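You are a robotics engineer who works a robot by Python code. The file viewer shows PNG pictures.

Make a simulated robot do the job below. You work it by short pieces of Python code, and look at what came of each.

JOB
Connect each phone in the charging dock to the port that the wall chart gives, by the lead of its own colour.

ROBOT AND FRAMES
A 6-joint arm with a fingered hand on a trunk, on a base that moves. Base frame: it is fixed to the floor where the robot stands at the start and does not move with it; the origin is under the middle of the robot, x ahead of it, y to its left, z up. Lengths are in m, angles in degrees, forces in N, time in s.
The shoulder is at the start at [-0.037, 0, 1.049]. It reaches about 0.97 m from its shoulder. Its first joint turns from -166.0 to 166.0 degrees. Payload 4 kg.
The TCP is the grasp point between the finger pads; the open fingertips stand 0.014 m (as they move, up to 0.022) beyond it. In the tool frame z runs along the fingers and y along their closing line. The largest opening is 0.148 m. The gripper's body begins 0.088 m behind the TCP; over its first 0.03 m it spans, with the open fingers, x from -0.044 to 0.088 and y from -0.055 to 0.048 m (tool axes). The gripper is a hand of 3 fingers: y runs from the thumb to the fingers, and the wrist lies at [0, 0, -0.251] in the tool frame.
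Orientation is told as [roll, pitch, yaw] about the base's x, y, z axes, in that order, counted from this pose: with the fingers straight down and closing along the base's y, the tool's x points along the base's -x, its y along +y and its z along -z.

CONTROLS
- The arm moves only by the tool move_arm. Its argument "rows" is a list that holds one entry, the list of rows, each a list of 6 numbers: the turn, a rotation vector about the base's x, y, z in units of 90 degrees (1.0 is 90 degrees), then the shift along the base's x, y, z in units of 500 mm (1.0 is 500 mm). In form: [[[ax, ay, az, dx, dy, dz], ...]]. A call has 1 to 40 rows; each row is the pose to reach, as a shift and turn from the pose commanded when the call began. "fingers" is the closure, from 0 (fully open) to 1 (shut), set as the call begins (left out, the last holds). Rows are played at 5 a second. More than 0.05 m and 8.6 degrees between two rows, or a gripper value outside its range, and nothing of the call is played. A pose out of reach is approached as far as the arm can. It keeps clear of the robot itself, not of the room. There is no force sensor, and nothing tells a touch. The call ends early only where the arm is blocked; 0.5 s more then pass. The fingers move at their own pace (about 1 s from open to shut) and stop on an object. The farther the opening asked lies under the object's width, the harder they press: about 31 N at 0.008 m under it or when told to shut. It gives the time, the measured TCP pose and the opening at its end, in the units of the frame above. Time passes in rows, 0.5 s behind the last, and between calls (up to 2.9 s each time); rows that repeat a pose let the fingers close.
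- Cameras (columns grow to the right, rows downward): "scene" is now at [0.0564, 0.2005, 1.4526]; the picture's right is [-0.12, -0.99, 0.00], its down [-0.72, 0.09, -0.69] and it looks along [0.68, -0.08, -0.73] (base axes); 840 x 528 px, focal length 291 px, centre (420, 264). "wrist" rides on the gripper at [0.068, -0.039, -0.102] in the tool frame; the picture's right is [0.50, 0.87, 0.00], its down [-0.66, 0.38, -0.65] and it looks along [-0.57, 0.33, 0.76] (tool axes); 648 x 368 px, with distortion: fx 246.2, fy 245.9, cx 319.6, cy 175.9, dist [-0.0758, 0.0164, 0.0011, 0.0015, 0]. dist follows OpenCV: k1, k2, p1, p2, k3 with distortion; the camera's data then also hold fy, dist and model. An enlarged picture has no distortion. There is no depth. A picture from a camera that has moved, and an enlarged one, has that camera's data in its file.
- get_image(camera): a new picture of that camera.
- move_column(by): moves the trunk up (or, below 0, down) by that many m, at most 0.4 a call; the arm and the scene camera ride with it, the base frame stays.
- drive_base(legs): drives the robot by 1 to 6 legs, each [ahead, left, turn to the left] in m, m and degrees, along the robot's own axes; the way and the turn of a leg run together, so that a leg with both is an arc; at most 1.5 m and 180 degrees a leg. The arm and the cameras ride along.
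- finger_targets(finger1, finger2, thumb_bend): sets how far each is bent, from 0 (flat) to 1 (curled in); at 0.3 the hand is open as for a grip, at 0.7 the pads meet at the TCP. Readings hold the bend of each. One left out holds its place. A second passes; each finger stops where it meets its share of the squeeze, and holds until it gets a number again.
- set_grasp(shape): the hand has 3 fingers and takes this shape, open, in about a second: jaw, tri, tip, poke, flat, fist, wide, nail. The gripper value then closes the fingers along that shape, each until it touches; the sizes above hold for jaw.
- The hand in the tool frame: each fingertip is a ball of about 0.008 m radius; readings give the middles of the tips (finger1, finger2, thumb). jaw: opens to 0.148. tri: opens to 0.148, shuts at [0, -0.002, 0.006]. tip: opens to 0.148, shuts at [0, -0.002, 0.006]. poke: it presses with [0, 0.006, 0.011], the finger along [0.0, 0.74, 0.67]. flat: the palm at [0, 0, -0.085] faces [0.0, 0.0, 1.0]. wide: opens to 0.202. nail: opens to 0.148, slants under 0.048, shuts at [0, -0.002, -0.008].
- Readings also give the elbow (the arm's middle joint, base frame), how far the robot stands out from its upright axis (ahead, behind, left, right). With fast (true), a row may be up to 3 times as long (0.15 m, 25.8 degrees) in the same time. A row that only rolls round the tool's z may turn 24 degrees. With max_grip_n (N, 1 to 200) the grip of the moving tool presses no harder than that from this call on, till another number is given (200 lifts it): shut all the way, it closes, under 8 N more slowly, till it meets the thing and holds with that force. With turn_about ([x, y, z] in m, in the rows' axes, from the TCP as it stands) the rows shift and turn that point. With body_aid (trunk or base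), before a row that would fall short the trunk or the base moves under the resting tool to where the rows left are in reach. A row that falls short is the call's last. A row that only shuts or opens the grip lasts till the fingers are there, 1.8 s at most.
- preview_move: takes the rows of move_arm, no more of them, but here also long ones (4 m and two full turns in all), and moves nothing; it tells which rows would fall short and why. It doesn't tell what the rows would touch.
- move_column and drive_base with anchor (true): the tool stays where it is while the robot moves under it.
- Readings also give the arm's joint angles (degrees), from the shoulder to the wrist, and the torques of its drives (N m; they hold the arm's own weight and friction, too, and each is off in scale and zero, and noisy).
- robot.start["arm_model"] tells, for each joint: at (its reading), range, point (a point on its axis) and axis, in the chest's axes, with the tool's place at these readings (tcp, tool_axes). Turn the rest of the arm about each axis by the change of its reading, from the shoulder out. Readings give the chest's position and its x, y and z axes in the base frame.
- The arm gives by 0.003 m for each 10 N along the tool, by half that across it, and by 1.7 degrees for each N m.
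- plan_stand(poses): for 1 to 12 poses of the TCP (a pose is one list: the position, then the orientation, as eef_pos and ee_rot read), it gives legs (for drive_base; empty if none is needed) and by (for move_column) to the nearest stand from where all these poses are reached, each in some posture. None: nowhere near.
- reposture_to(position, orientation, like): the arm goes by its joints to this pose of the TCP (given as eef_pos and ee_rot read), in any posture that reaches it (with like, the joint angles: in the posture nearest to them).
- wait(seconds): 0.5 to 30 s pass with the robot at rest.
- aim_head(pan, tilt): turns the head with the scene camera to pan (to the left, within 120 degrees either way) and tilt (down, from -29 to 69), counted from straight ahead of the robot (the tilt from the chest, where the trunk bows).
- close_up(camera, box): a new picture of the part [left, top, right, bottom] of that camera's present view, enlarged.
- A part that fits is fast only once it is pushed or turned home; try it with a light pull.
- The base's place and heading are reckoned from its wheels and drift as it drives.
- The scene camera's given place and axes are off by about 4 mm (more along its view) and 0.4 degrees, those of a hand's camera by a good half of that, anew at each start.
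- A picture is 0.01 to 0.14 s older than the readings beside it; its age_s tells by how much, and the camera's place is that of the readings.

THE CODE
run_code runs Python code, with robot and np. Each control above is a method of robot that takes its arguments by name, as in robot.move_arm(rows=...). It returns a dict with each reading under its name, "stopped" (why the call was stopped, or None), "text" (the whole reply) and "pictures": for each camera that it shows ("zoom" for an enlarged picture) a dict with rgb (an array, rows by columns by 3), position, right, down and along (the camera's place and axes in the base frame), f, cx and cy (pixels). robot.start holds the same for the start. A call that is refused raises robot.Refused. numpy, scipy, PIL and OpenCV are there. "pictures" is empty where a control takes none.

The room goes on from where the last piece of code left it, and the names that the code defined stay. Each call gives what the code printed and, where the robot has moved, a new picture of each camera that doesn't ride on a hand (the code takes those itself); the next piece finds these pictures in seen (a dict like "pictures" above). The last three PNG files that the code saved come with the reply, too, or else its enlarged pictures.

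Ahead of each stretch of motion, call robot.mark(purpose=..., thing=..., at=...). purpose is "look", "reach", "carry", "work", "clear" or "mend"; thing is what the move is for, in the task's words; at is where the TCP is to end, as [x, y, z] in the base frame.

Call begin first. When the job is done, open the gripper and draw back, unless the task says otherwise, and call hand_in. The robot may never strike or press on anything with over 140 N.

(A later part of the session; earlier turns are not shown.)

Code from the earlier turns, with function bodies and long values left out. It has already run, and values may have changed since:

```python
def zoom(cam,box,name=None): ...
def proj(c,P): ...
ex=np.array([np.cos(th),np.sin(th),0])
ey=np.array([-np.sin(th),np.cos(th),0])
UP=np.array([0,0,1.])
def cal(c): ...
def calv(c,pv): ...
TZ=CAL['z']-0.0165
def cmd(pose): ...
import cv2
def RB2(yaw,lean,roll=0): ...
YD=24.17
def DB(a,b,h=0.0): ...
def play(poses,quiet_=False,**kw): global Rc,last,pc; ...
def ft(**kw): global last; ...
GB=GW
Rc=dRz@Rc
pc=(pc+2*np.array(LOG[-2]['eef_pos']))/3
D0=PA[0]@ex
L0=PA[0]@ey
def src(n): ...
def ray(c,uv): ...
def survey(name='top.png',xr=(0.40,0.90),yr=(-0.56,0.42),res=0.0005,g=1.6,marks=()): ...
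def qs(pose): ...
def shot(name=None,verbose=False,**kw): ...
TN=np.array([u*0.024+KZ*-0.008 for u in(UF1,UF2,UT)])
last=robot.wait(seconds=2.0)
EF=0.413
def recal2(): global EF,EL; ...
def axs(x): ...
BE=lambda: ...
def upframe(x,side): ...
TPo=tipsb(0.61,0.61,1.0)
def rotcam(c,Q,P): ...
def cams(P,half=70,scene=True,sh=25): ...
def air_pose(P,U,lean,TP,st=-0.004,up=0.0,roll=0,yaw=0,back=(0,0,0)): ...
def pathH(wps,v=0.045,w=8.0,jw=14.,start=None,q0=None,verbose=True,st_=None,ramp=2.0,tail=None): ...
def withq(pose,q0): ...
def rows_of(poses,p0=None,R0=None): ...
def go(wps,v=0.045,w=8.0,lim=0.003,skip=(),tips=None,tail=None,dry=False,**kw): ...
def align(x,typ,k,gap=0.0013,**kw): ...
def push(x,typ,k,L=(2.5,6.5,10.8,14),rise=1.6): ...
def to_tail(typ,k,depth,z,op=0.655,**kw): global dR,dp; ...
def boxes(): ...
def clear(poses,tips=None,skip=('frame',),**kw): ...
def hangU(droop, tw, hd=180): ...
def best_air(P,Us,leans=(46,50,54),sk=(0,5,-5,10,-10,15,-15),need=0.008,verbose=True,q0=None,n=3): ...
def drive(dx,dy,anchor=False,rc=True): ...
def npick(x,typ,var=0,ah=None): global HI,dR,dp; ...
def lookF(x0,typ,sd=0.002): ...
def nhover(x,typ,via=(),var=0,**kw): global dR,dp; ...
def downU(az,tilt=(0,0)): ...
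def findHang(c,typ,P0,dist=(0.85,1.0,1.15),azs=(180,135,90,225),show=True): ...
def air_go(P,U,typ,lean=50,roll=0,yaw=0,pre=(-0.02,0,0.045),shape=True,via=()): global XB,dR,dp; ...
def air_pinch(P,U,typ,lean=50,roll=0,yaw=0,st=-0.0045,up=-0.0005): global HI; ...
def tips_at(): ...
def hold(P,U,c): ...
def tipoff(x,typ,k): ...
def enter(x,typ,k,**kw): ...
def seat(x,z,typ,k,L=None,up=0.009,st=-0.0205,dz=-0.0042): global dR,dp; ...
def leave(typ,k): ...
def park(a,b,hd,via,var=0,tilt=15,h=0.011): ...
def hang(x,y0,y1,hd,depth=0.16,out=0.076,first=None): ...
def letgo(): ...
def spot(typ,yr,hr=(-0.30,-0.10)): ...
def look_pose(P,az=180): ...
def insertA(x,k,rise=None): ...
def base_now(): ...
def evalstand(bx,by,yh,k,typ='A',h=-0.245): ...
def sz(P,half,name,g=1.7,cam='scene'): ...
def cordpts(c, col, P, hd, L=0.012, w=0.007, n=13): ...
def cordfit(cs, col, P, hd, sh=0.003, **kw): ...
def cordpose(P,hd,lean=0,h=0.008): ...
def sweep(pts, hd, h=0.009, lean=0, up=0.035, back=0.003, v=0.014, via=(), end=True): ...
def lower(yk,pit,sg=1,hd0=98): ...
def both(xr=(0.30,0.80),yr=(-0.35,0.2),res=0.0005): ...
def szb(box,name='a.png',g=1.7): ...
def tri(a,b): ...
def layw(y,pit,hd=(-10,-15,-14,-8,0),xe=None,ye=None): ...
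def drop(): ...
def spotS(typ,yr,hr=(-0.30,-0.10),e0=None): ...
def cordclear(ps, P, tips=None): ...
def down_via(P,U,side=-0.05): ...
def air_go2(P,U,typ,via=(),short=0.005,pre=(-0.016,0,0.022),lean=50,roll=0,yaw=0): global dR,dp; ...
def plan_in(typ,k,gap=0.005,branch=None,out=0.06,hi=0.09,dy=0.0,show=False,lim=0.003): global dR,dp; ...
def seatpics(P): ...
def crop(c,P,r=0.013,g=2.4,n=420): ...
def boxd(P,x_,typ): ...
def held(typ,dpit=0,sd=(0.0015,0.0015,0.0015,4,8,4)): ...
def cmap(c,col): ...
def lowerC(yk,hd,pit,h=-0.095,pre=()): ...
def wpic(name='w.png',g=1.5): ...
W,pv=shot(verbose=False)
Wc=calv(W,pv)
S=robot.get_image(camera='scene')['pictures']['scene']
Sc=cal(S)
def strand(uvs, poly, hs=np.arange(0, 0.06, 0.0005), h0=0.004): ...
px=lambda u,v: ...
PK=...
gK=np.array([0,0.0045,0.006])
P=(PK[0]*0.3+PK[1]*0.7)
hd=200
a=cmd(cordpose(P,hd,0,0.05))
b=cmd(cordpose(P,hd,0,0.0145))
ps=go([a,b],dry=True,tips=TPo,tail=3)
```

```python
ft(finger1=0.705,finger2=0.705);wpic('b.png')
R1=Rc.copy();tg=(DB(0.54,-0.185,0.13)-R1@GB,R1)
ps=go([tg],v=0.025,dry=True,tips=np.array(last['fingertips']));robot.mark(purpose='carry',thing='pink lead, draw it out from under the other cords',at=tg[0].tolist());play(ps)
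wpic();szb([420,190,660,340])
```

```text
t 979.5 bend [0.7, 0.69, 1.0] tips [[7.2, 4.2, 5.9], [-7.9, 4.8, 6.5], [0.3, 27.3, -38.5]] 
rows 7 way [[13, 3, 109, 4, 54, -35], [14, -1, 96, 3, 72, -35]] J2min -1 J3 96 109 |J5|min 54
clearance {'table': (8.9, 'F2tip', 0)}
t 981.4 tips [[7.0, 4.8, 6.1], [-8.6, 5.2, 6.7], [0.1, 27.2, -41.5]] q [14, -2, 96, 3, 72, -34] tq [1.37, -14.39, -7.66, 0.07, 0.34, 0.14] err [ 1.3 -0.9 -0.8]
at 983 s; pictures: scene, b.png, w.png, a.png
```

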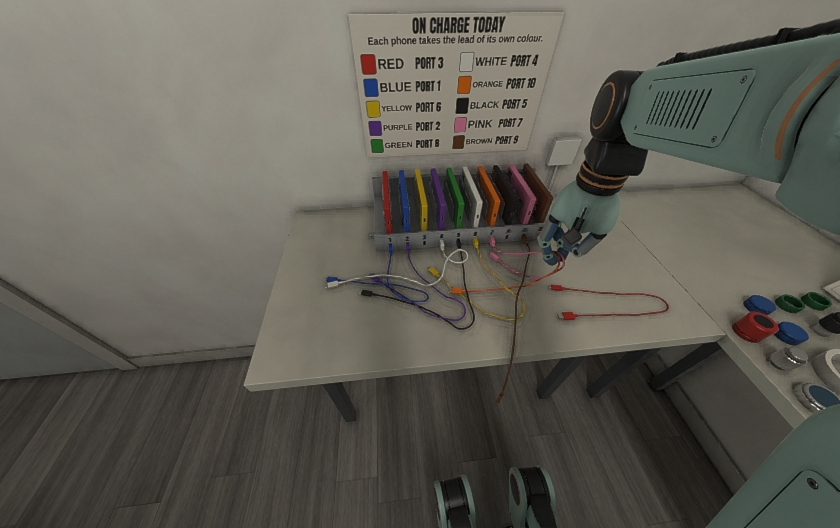

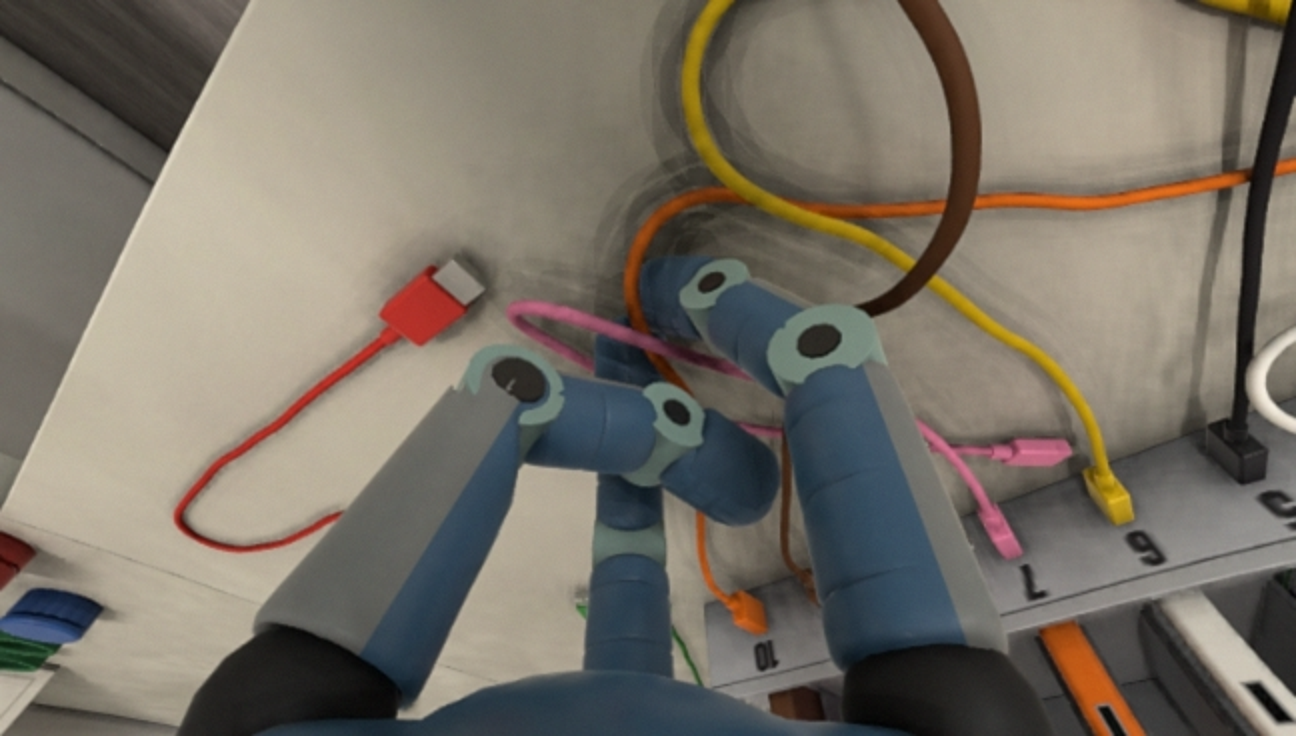

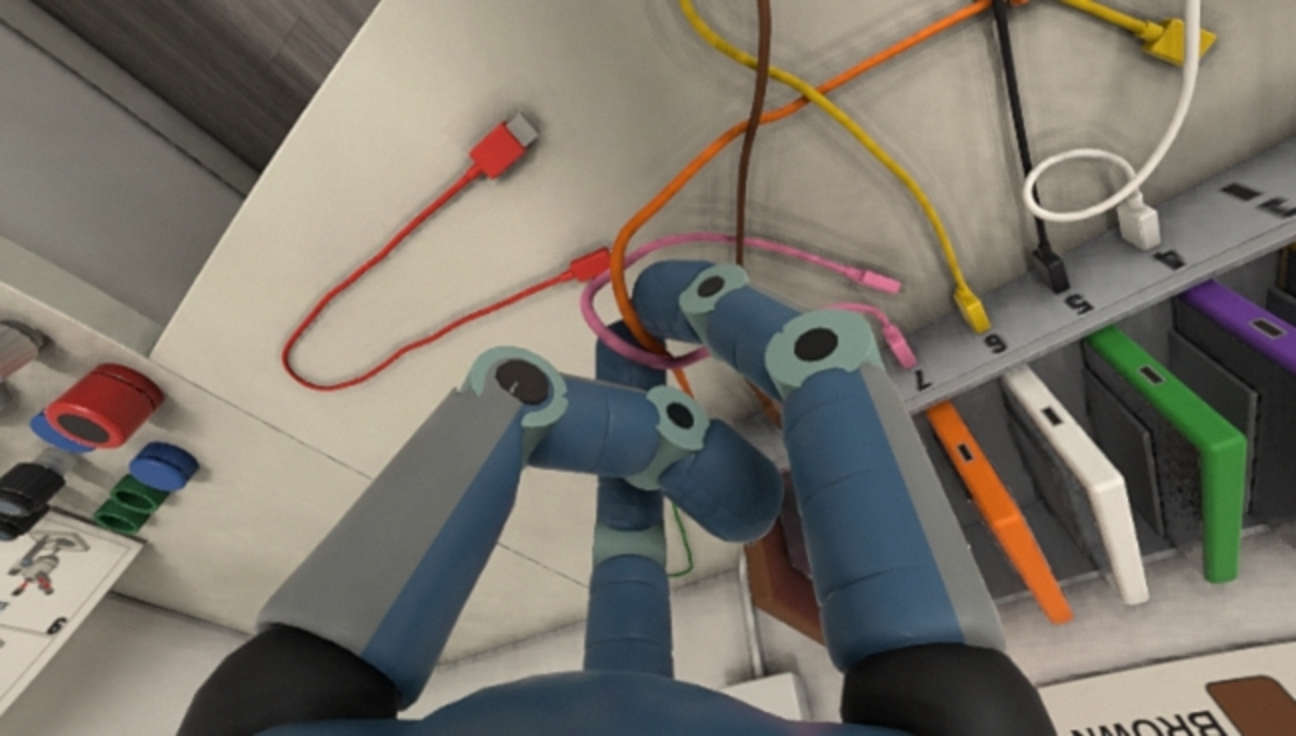

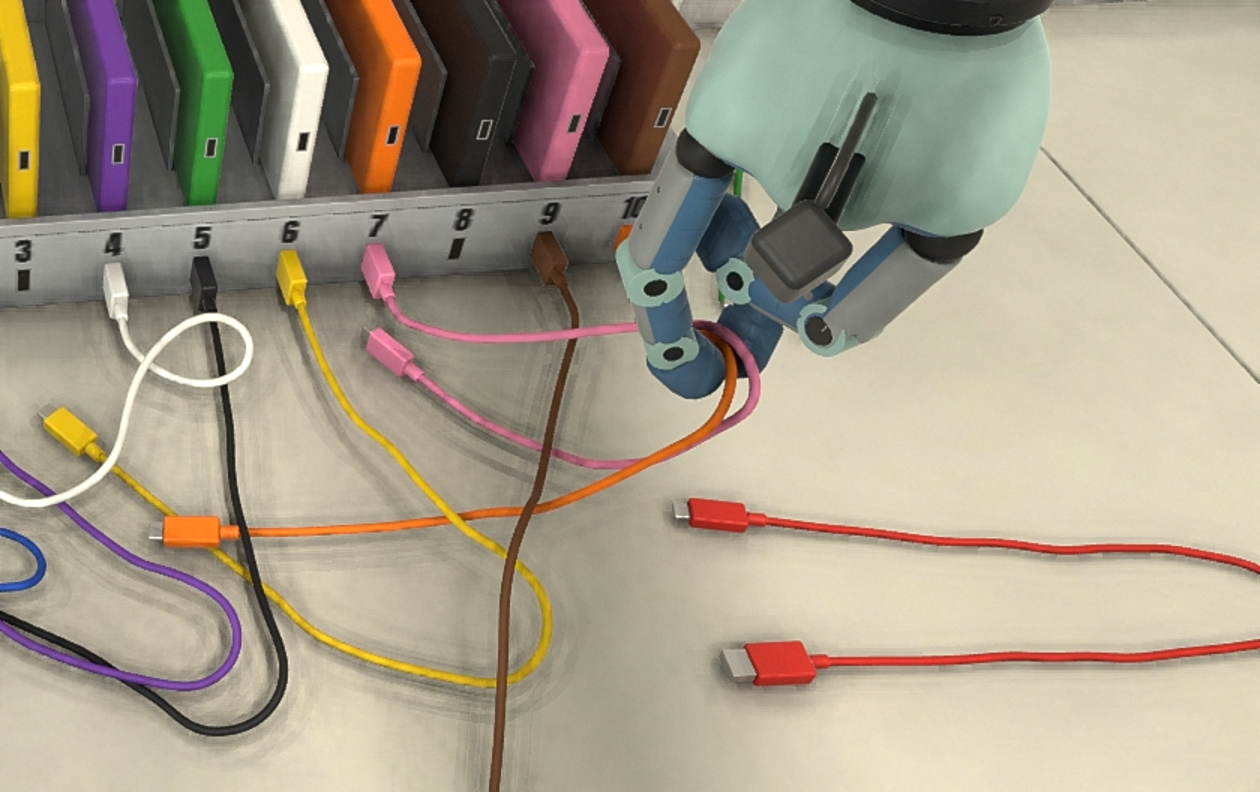

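```python
tg=(DB(0.545,-0.175,0.26)-R1@GB,R1)
ps=go([tg],v=0.02,dry=True,tips=np.array(last['fingertips']));robot.mark(purpose='carry',thing='pink and orange leads, draw them out from under the other cords',at=tg[0].tolist());play(ps)
wpic();szb([400,170,688,351])
```

```text
rows 9 way [[14, -2, 96, 3, 72, -35], [14, -2, 74, 3, 94, -33]] J2min -3 J3 74 96 |J5|min 72
clearance all > 12 mm
t 985.3 tips [[8.0, 3.9, 6.2], [-7.6, 5.6, 5.6], [-0.3, 27.1, -43.1]] q [14, -1, 74, 4, 95, -33] tq [1.4, -14.0, -7.35, 0.13, 0.07, 0.12] err [ 0.1 -0.6  1.4]
at 988 s; pictures: scene, w.png, a.png
```

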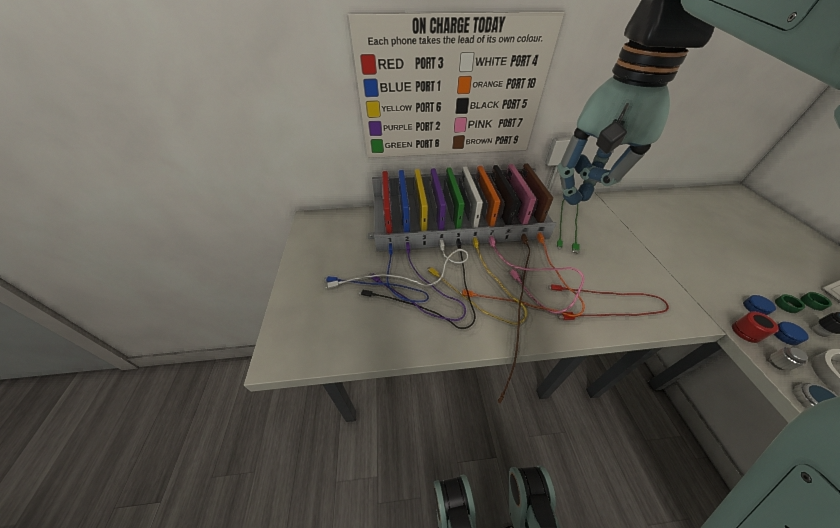

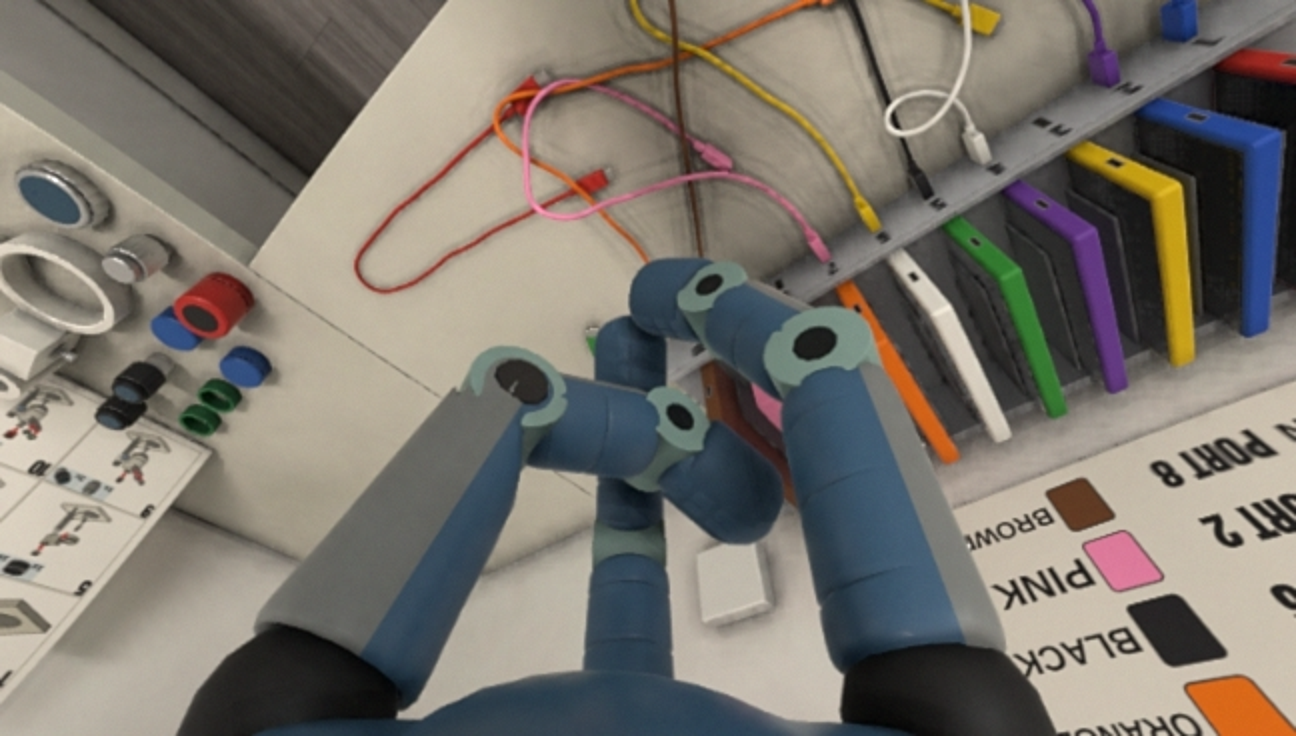

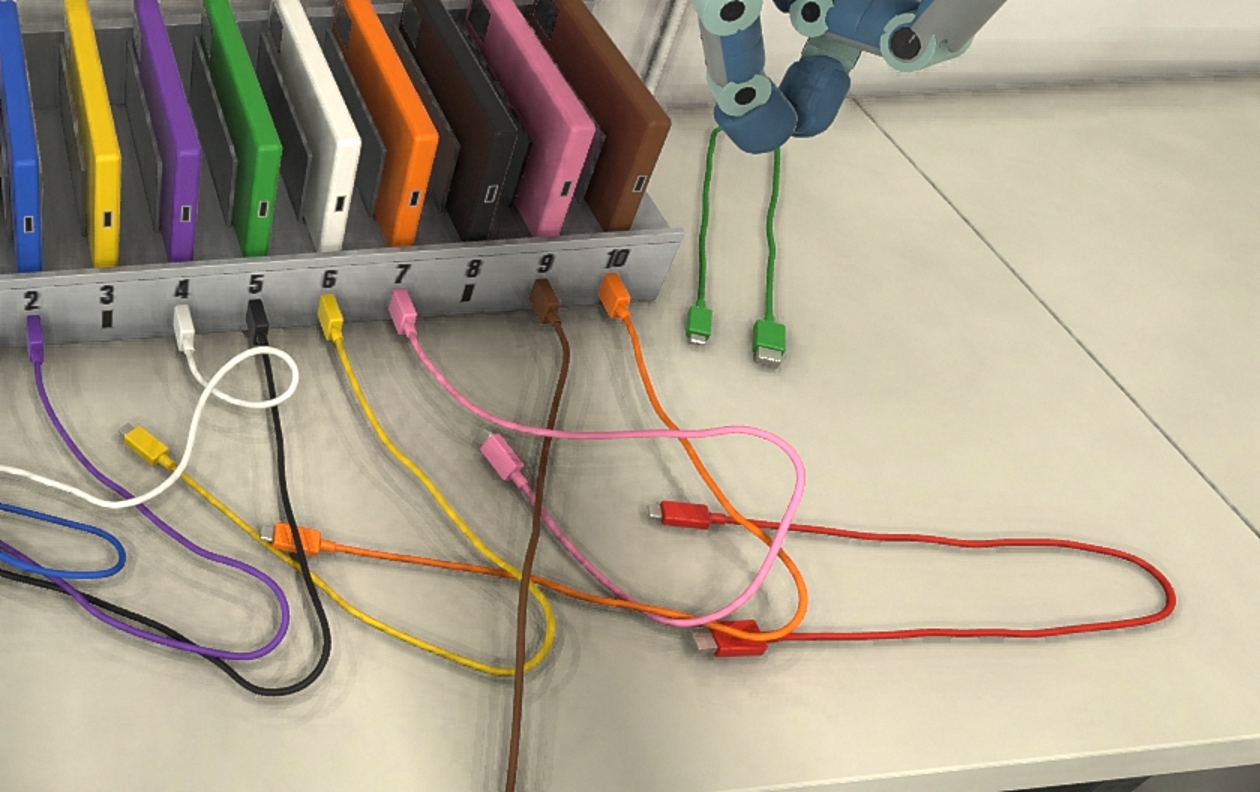

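```python
def strand2(uvs,poly,box,hs=np.arange(0,0.12,0.0005),fresh=True):
    global Wc,Sc
    if fresh: W,pv=shot(verbose=False);Wc=calv(W,pv);Sc=cal(robot.get_image(camera='scene')['pictures']['scene'])
    k=(box[2]-box[0])/1260;poly=np.array(poly,float)*k+box[:2];T=np.vstack([np.linspace(a,b,40) for a,b in zip(poly,poly[1:])]);out=[]
    for uv in uvs:
        o,d=ray(Wc,(uv[0]/2,uv[1]/2));P=o+d*((TZ+hs-o[2])/d[2])[:,None];e=np.linalg.norm(proj(Sc,P)[:,None]-T[None],axis=2).min(1);i=e.argmin()
        print(np.round(BE()@(P[i]-[0,0,TZ])*1e3,1),round(e[i],2));out.append(P[i])
    return out
bx=[400,170,688,351]
print('pink');PK=strand2([(700,174),(650,187),(600,207),(560,216),(532,200),(526,150),(535,105)],[(500,425),(560,436),(650,434),(720,430),(760,432),(790,452),(801,480),(790,520),(770,565),(745,600),(710,620),(680,622)],bx)
print('orange');OR=strand2([(630,238),(600,208),(560,173),(520,150),(500,125),(505,103)],[(630,320),(645,380),(675,430),(710,485),(740,520),(775,548),(797,580),(803,605),(790,632),(760,637)],bx,fresh=False)
print(TN)
```

```text
pink
[ 598.1 -172.8   34. ] 0.16
[ 578.  -200.6   51.5] 0.08
[ 562.7 -229.5   67.5] 0.03
[ 548.7 -250.2   75. ] 0.08
[ 531.7 -260.    65.5] 0.03
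[ 509.7 -246.5   46.5] 0.04
[ 496.  -229.6   22. ] 0.07
orange
[ 606.2 -242.2   29. ] 0.13
[ 574.2 -243.2   29. ] 0.12
[ 536.7 -245.5   33. ] 0.07
[ 508.3 -254.    34.5] 0.08
[ 489.4 -256.5   22. ] 0.01
[ 481.8 -227.2   70. ] 0.04
[[ 0.0208  0.012  -0.008 ]
 [-0.0208  0.012  -0.008 ]
 [ 0.     -0.024  -0.008 ]]
at 988 s; pictures: none, as the robot has not moved
```

```python
def ringpose(P,hd,roll=0,lean=0,below=0.010):
    R=RB2(YD+hd,lean,roll);return cmd((P-R@(gK-np.array([0,0,below])),R))
for ro in(45,-45): print(ro,np.round(BE()@ringpose(PK[3],195,ro)[1][:,2],2),qs(ringpose(DB(0.58,-0.2,0.2),195,ro)),qs(ringpose(DB(0.385,-0.18,0.04),190,ro)),qs(ringpose(DB(0.385,-0.18,0.04),190,0)))
P=PK[3]*0.7+PK[2]*0.3
a=ringpose(P+UP*0.05,228);b=ringpose(P,228,below=0.012)
ps=go([a,b],dry=True,tips=TPo,tail=3);robot.mark(purpose='mend',thing='pink lead, its cord',at=b[0].tolist())
ft(finger1=0.62,finger2=0.62);play(ps);wpic('b.png');ft(finger1=0.715,finger2=0.715);wpic()
```

```text
45 [ 0.18 -0.68 -0.71] [[-10, -2, 99, -50, 73, 11], [-10, -2, 99, 130, -73, -169]] [[-21, -12, 143, -57, 64, 50], [-21, -12, 143, 123, -64, -130]] [[19, -17, 133, 6, 52, -32]]
-45 [-0.18  0.68 -0.71] [] [[42, 7, 120, 34, 85, -70], [42, 7, 120, -146, -85, 110]] [[19, -17, 133, 6, 52, -32]]
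rows 8 way [[14, -2, 74, 3, 94, -33], [21, 4, 91, 5, 72, -70], [21, 6, 97, 5, 64, -70]] J2min -2 J3 74 97 |J5|min 64
clearance all > 12 mm
t 989.0 bend [0.63, 0.63, 1.0] tips [[17.6, 9.7, 5.3], [-17.2, 11.2, 6.1], [0.4, 25.5, -43.6]] 
t 990.9 tips [[19.3, 11.7, 5.2], [-19.9, 10.5, 5.7], [0.4, 27.5, -38.9]] q [21, 7, 96, 5, 65, -70] tq [1.58, -16.63, -7.08, 0.07, 0.01, 0.14] err [ 0.6 -0.6  1.7]
t 992.2 bend [0.7, 0.7, 1.0] tips [[6.7, 2.9, 5.9], [-7.4, 4.1, 6.6], [0.4, 27.5, -38.9]]
at 992 s; pictures: scene, b.png, w.png
```

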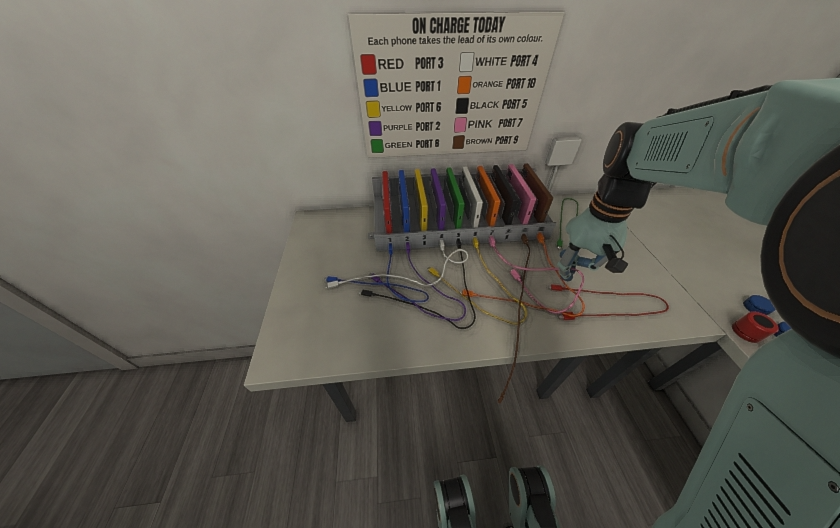

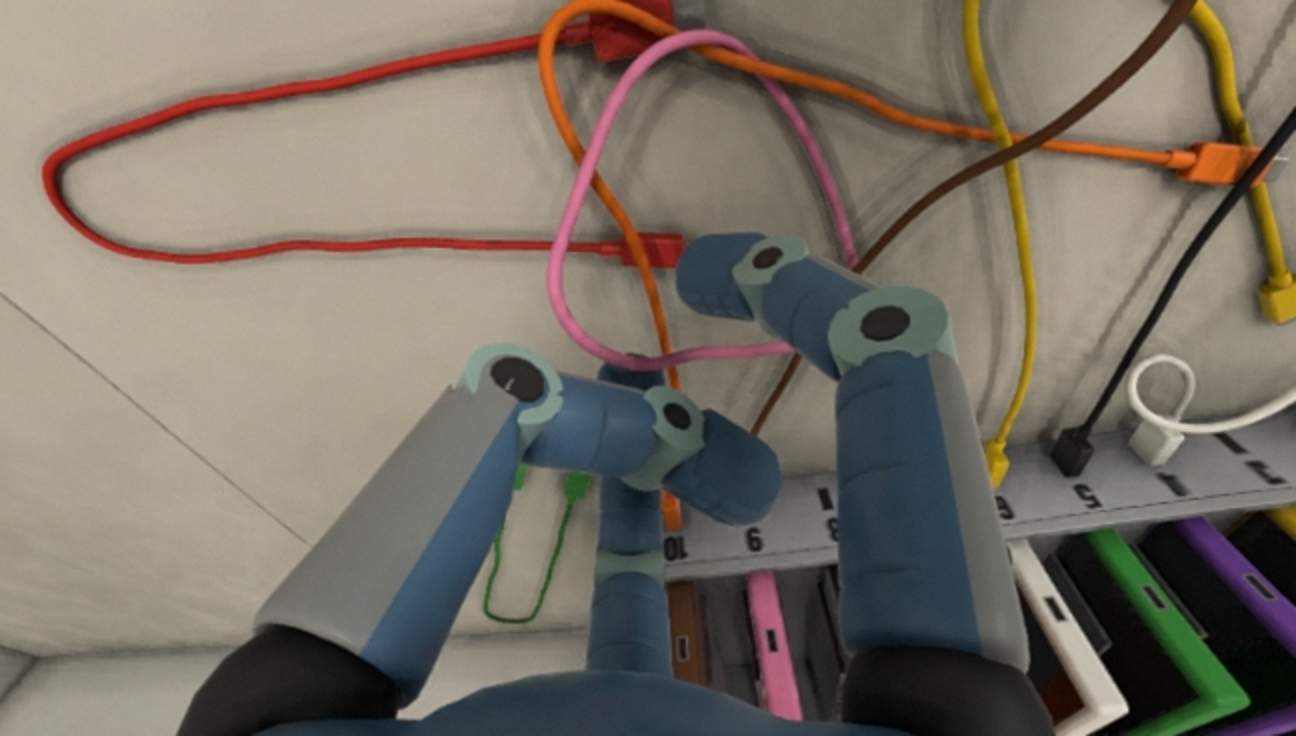

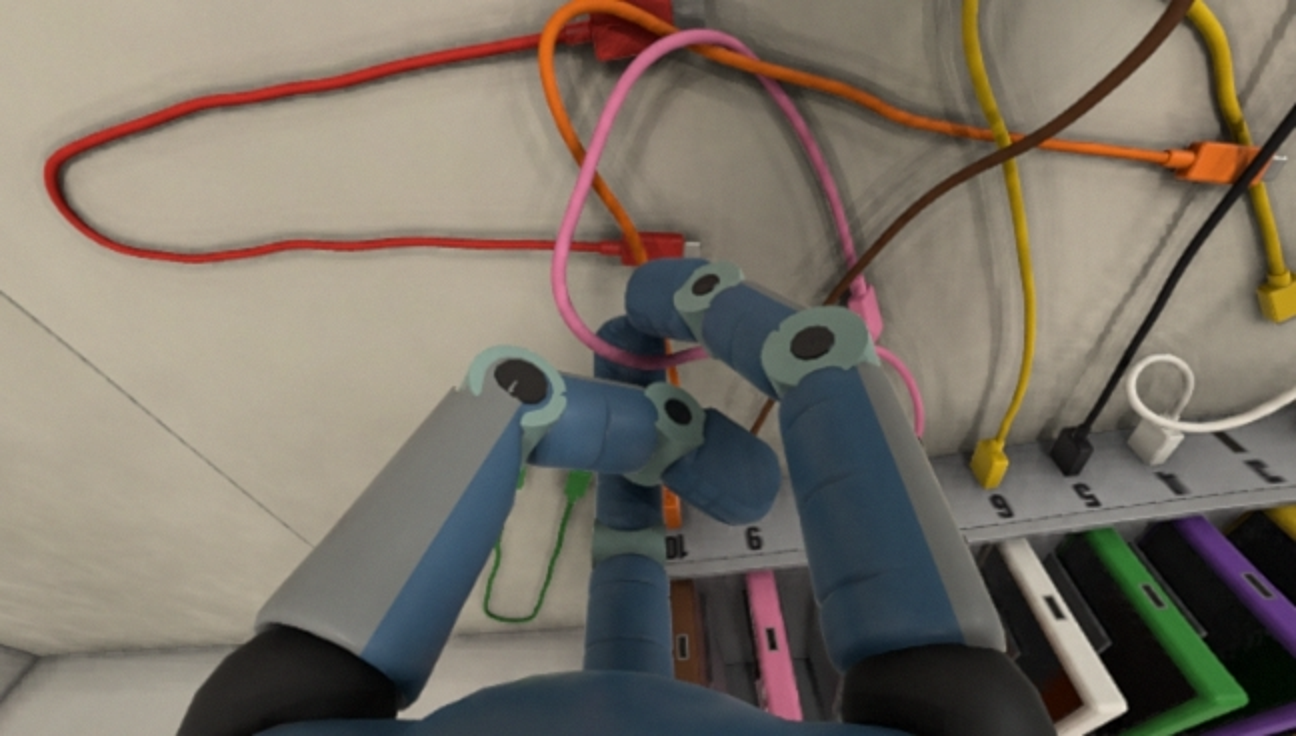

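```python
w=[ringpose(DB(0.556,-0.215,0.135),212,30),ringpose(DB(0.55,-0.19,0.175),198,48),ringpose(DB(0.535,-0.185,0.20),196,48)]
ps=go(w,v=0.018,dry=True,tips=np.array(last['fingertips']));robot.mark(purpose='mend',thing='pink lead, draw it out from under the other cords',at=w[-1][0].tolist());play(ps)
wpic();szb(bx)
```

```text
rows 12 way [[21, 6, 97, 5, 64, -70], [3, -8, 111, -31, 51, -17], [-13, -6, 110, -55, 70, 19], [-15, -8, 108, -54, 75, 18]] J2min -9 J3 97 111 |J5|min 51
clearance all > 12 mm
t 995.0 tips [[11.0, 7.8, 7.9], [-6.9, 3.3, 5.7], [0.2, 27.7, -40.8]] q [-15, -8, 108, -54, 75, 17] tq [1.21, -12.85, -8.5, -1.24, 0.94, 0.07] err [ 0.9 -0.4  0.7]
at 996 s; pictures: scene, w.png, a.png
```

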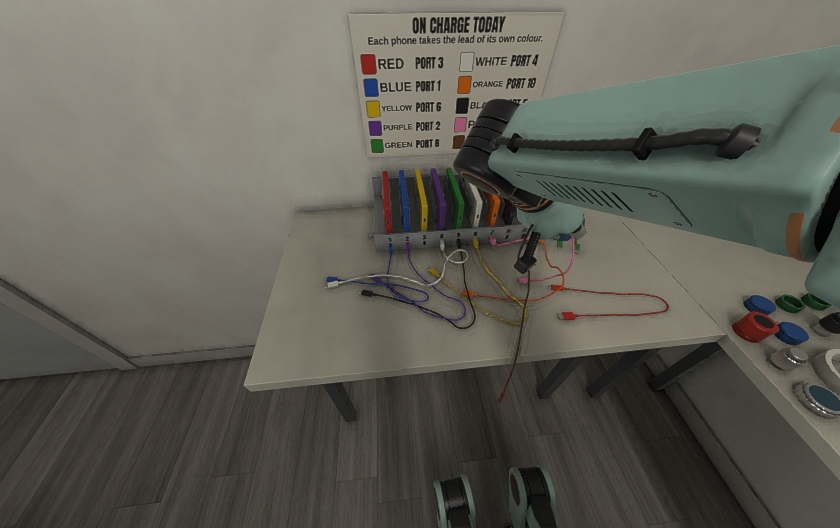

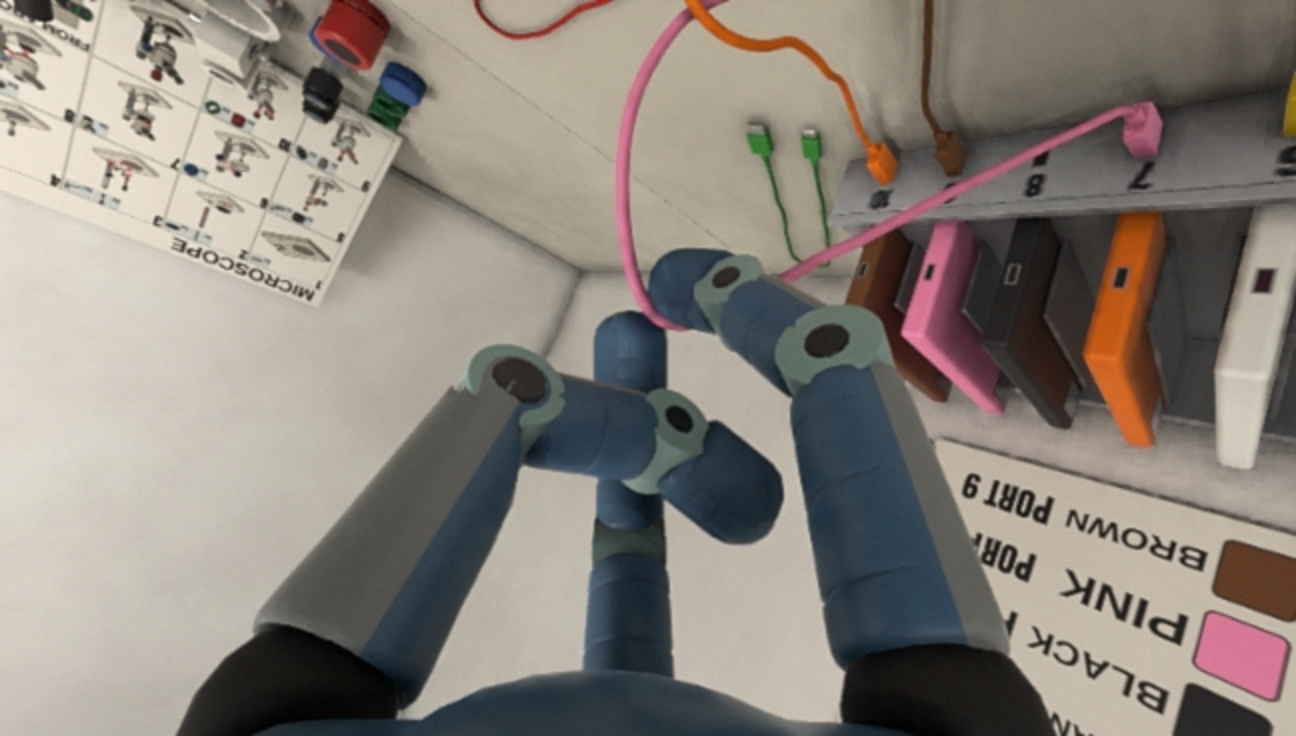

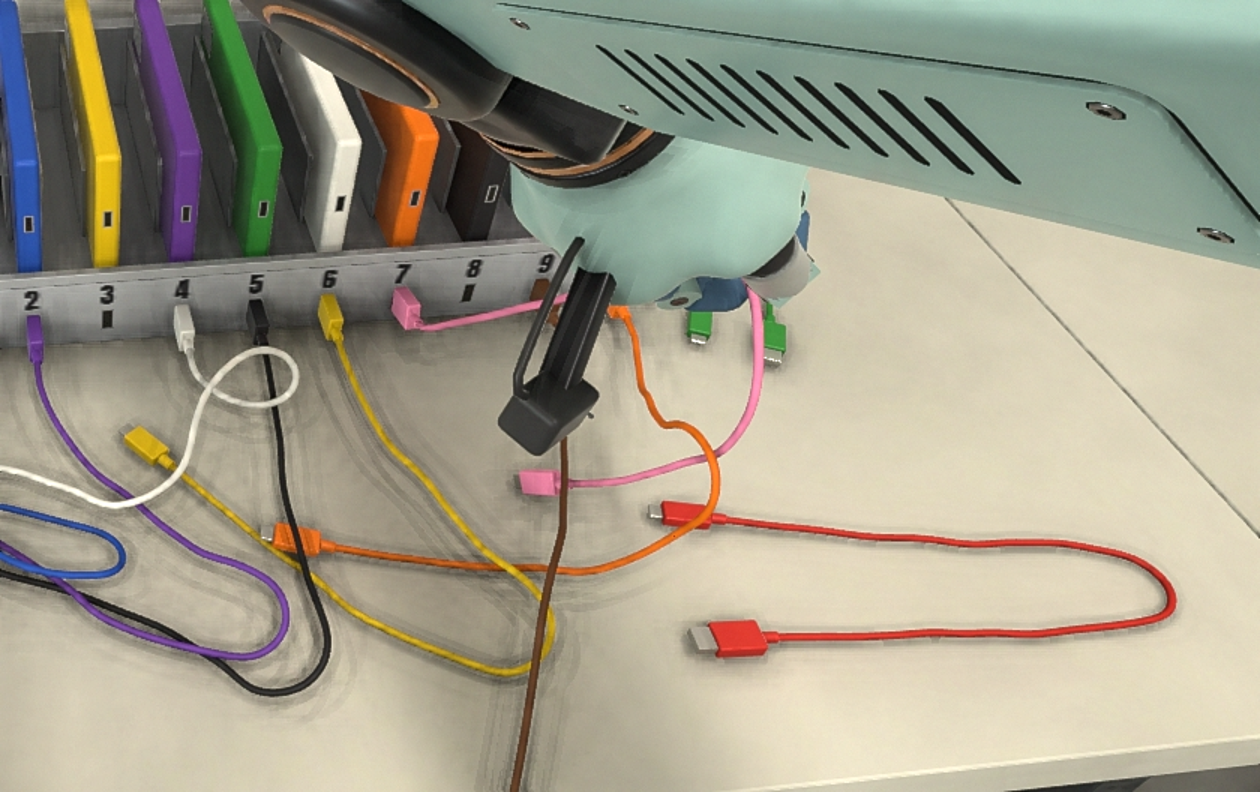

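```python
w=[ringpose(DB(0.568,-0.182,0.222),197,48),ringpose(DB(0.612,-0.185,0.254),202,48)]
ps=go(w,v=0.015,dry=True,tips=np.array(last['fingertips']));robot.mark(purpose='mend',thing='pink lead, draw it out from under the other cords',at=w[-1][0].tolist());play(ps)
wpic();szb(bx)
```

```text
rows 9 way [[-15, -9, 108, -54, 75, 18], [-15, -5, 100, -53, 77, 13], [-12, -2, 90, -52, 75, 3]] J2min -9 J3 90 108 |J5|min 75
clearance all > 12 mm
t 997.8 tips [[13.3, 6.6, 8.9], [-6.9, 3.3, 5.7], [0.2, 27.7, -40.8]] q [-12, -2, 90, -52, 75, 3] tq [0.92, -17.61, -9.05, -2.04, 0.35, 0.2] err [ 1.7 -1.5  0.2]
at 999 s; pictures: scene, w.png, a.png
```

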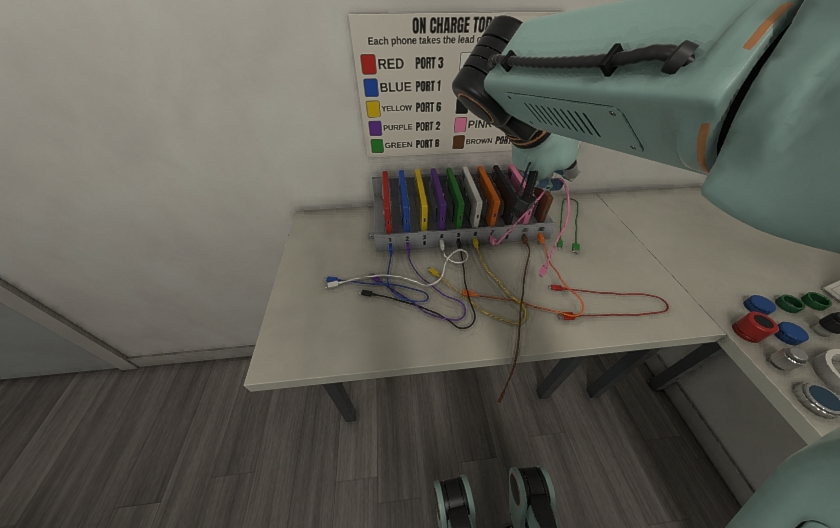

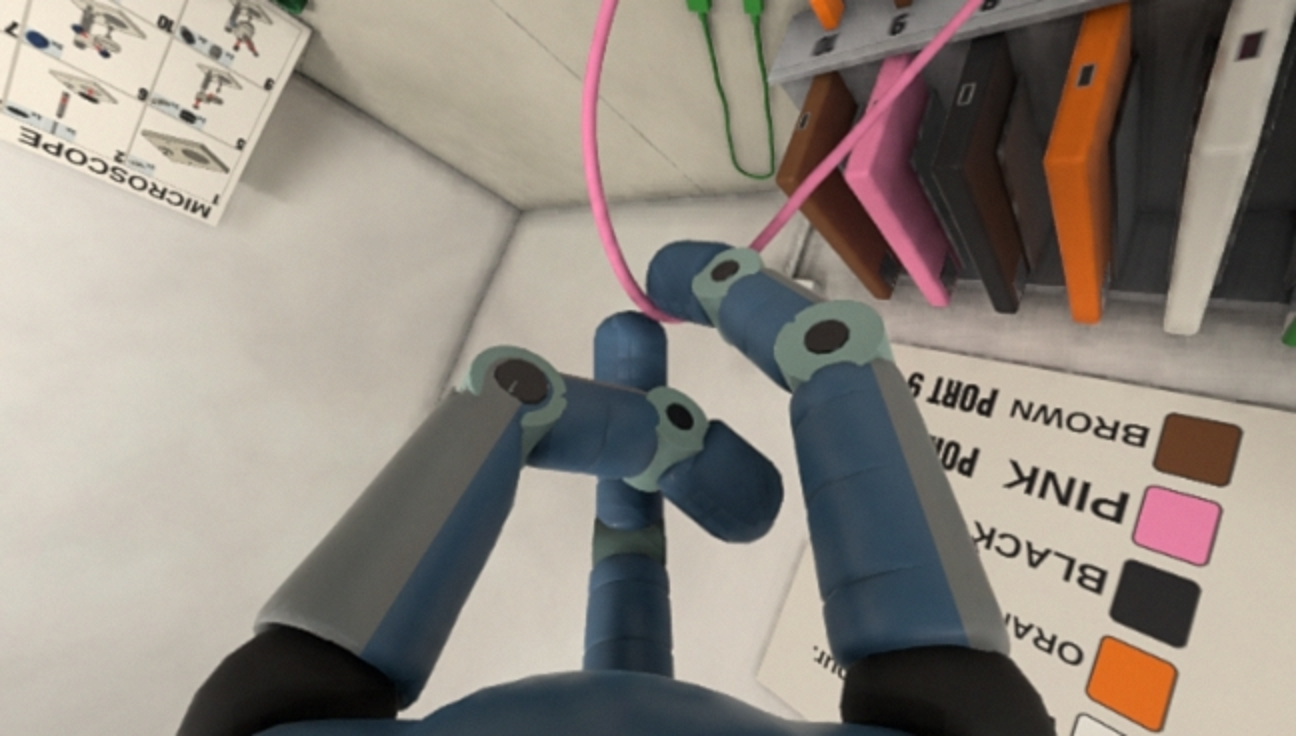

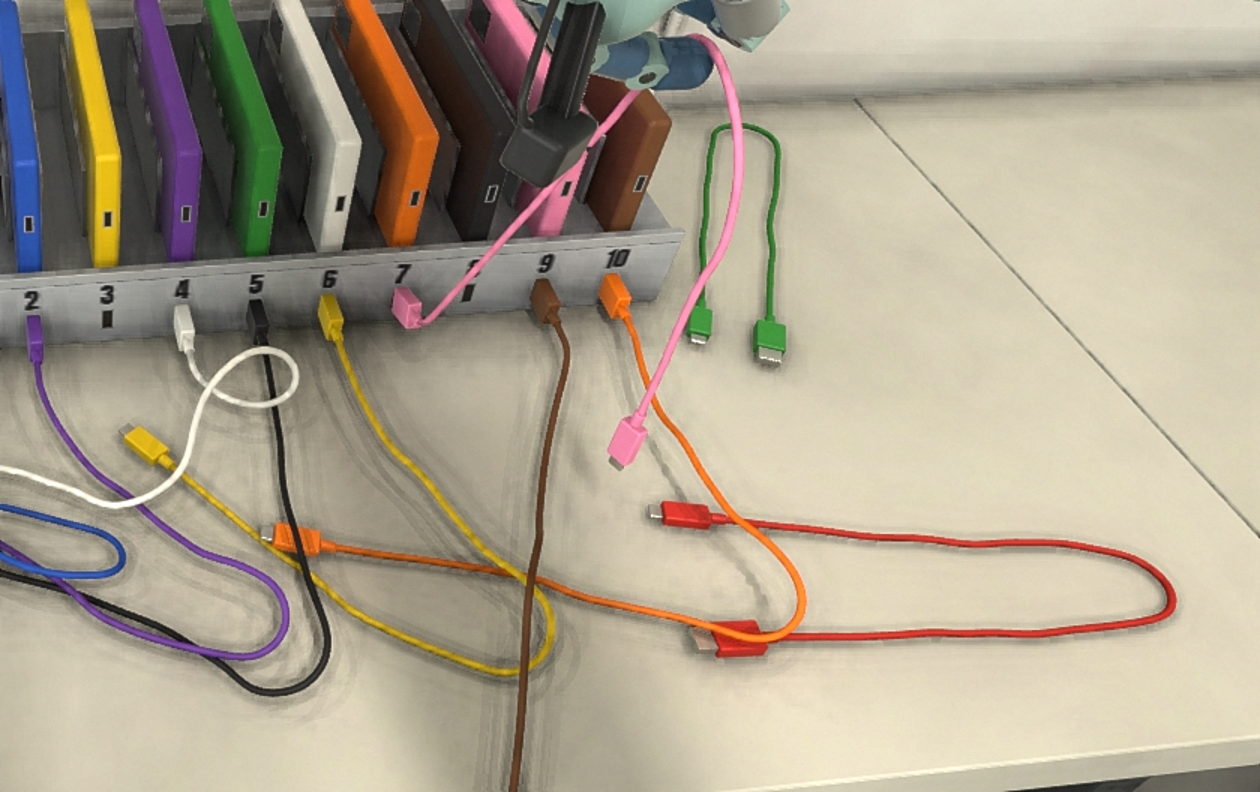

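```python
ps=go([ringpose(DB(0.615,-0.20,0.232),206,40)],v=0.015,dry=True,tips=np.array(last['fingertips']));robot.mark(purpose='mend',thing='pink lead, ease the pull',at=ps[-1][0].tolist());play(ps)
Sc=cal(robot.get_image(camera='scene')['pictures']['scene']);zs=cal(zoom('scene',[500,230,596,290]));m=(cmap(zs,'pink')>0.2).astype(np.uint8);dt=cv2.distanceTransform(m,cv2.DIST_L2,3);v,u=np.unravel_index(dt.argmax(),dt.shape)
o,d=ray(zs,(u+.5,v+.5));G=pc+Rc@gK
for h in(0.01,0.03,0.05,0.07): P=o+d*(TZ+h-o[2])/d[2];print(np.round(BE()@(P-[0,0,TZ])*1e3),round(np.linalg.norm(P-G)*1e3))
szb(bx);wpic()
```

```text
rows 4 way [[-12, -2, 90, -52, 75, 3], [-6, -3, 91, -42, 68, -7]] J2min -3 J3 90 91 |J5|min 68
clearance all > 12 mm
t 1000.7 tips [[7.7, 3.7, 6.0], [-6.9, 3.3, 5.7], [0.1, 27.4, -41.3]] q [-6, -2, 90, -42, 68, -8] tq [0.81, -14.72, -7.85, -0.71, -0.04, 0.16] err [ 0.7 -1.5  0.1]
[ 601. -233.   10.] 218
[ 584. -219.   30.] 199
[ 568. -206.   50.] 182
[ 552. -192.   70.] 169
at 1002 s; pictures: scene, a.png, w.png
```

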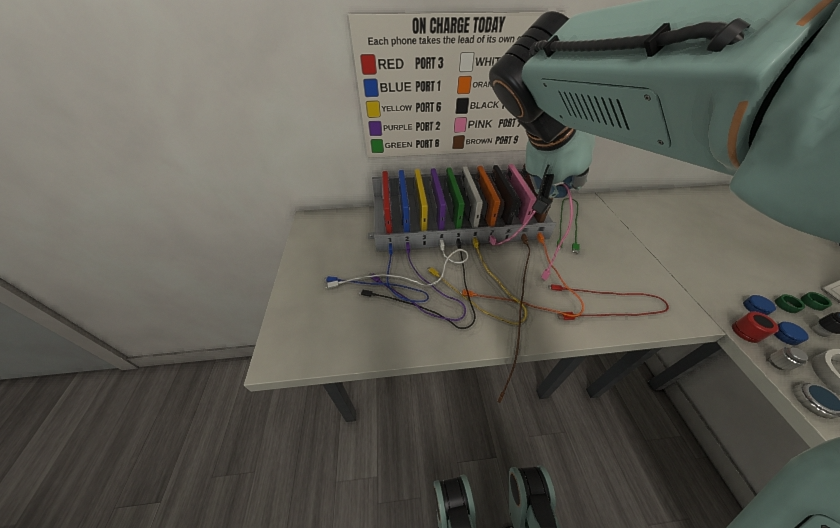

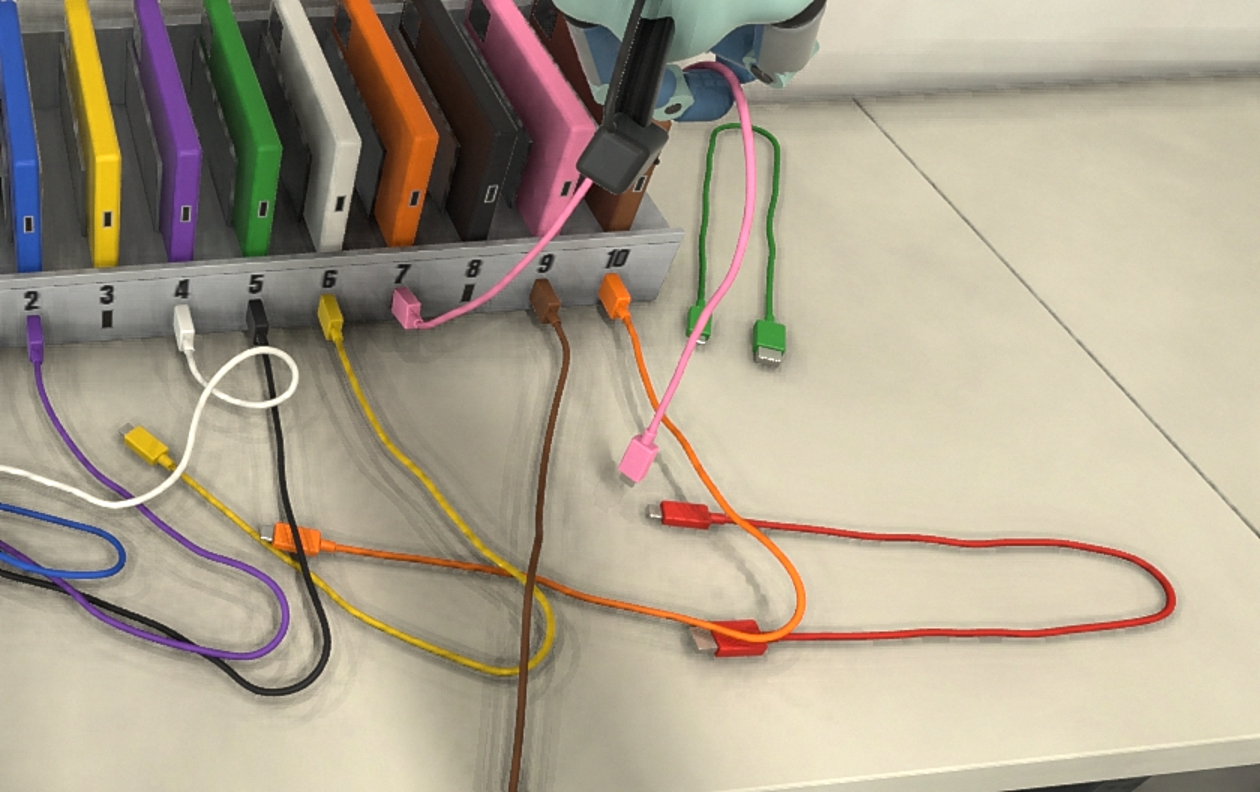

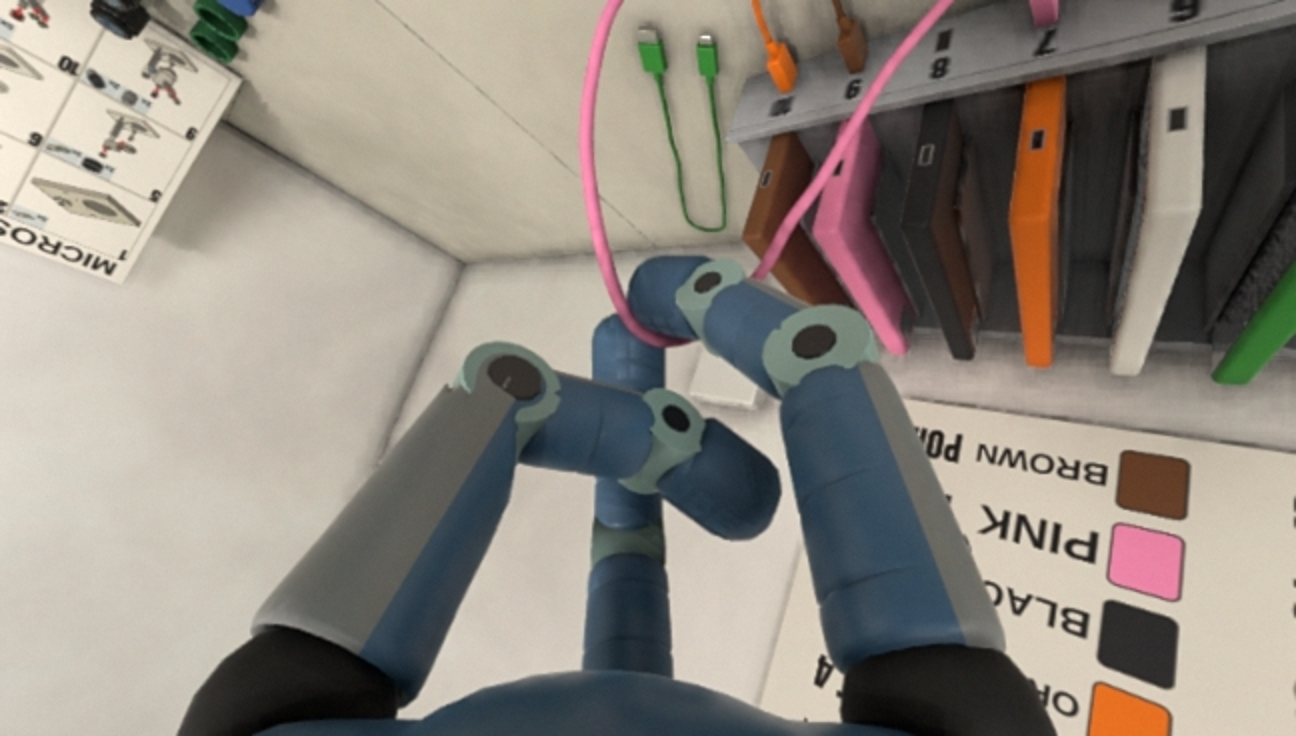

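```python
w=[ringpose(DB(0.655,-0.222,0.236),222,32),ringpose(DB(0.650,-0.266,0.211),235,22),ringpose(DB(0.595,-0.285,0.165),232,12),ringpose(DB(0.535,-0.27,0.115),222,4),ringpose(DB(0.50,-0.25,0.075),215,0)]
ps=go(w,v=0.022,dry=True,tips=np.array(last['fingertips']));robot.mark(purpose='carry',thing='pink lead, lay its phone end on a clear patch',at=w[-1][0].tolist());play(ps)
szb(bx);wpic()
```

```text
rows 17 way [[-6, -2, 91, -42, 68, -7], [5, 1, 82, -24, 61, -39], [17, 5, 79, -3, 63, -70], [23, 4, 85, 2, 66, -74], [25, 1, 97, 4, 65, -67], [24, -1, 107, 6, 62, -62]] J2min -2 J3 79 107 |J5|min 61
clearance all > 12 mm
t 1005.5 tips [[7.3, 2.9, 5.9], [-6.9, 3.3, 5.7], [0.0, 27.0, -43.5]] q [25, -1, 106, 6, 62, -62] tq [1.81, -13.12, -7.47, 0.07, 0.1, 0.04] err [ 0.4 -1.2  0.1]
at 1006 s; pictures: scene, a.png, w.png
```

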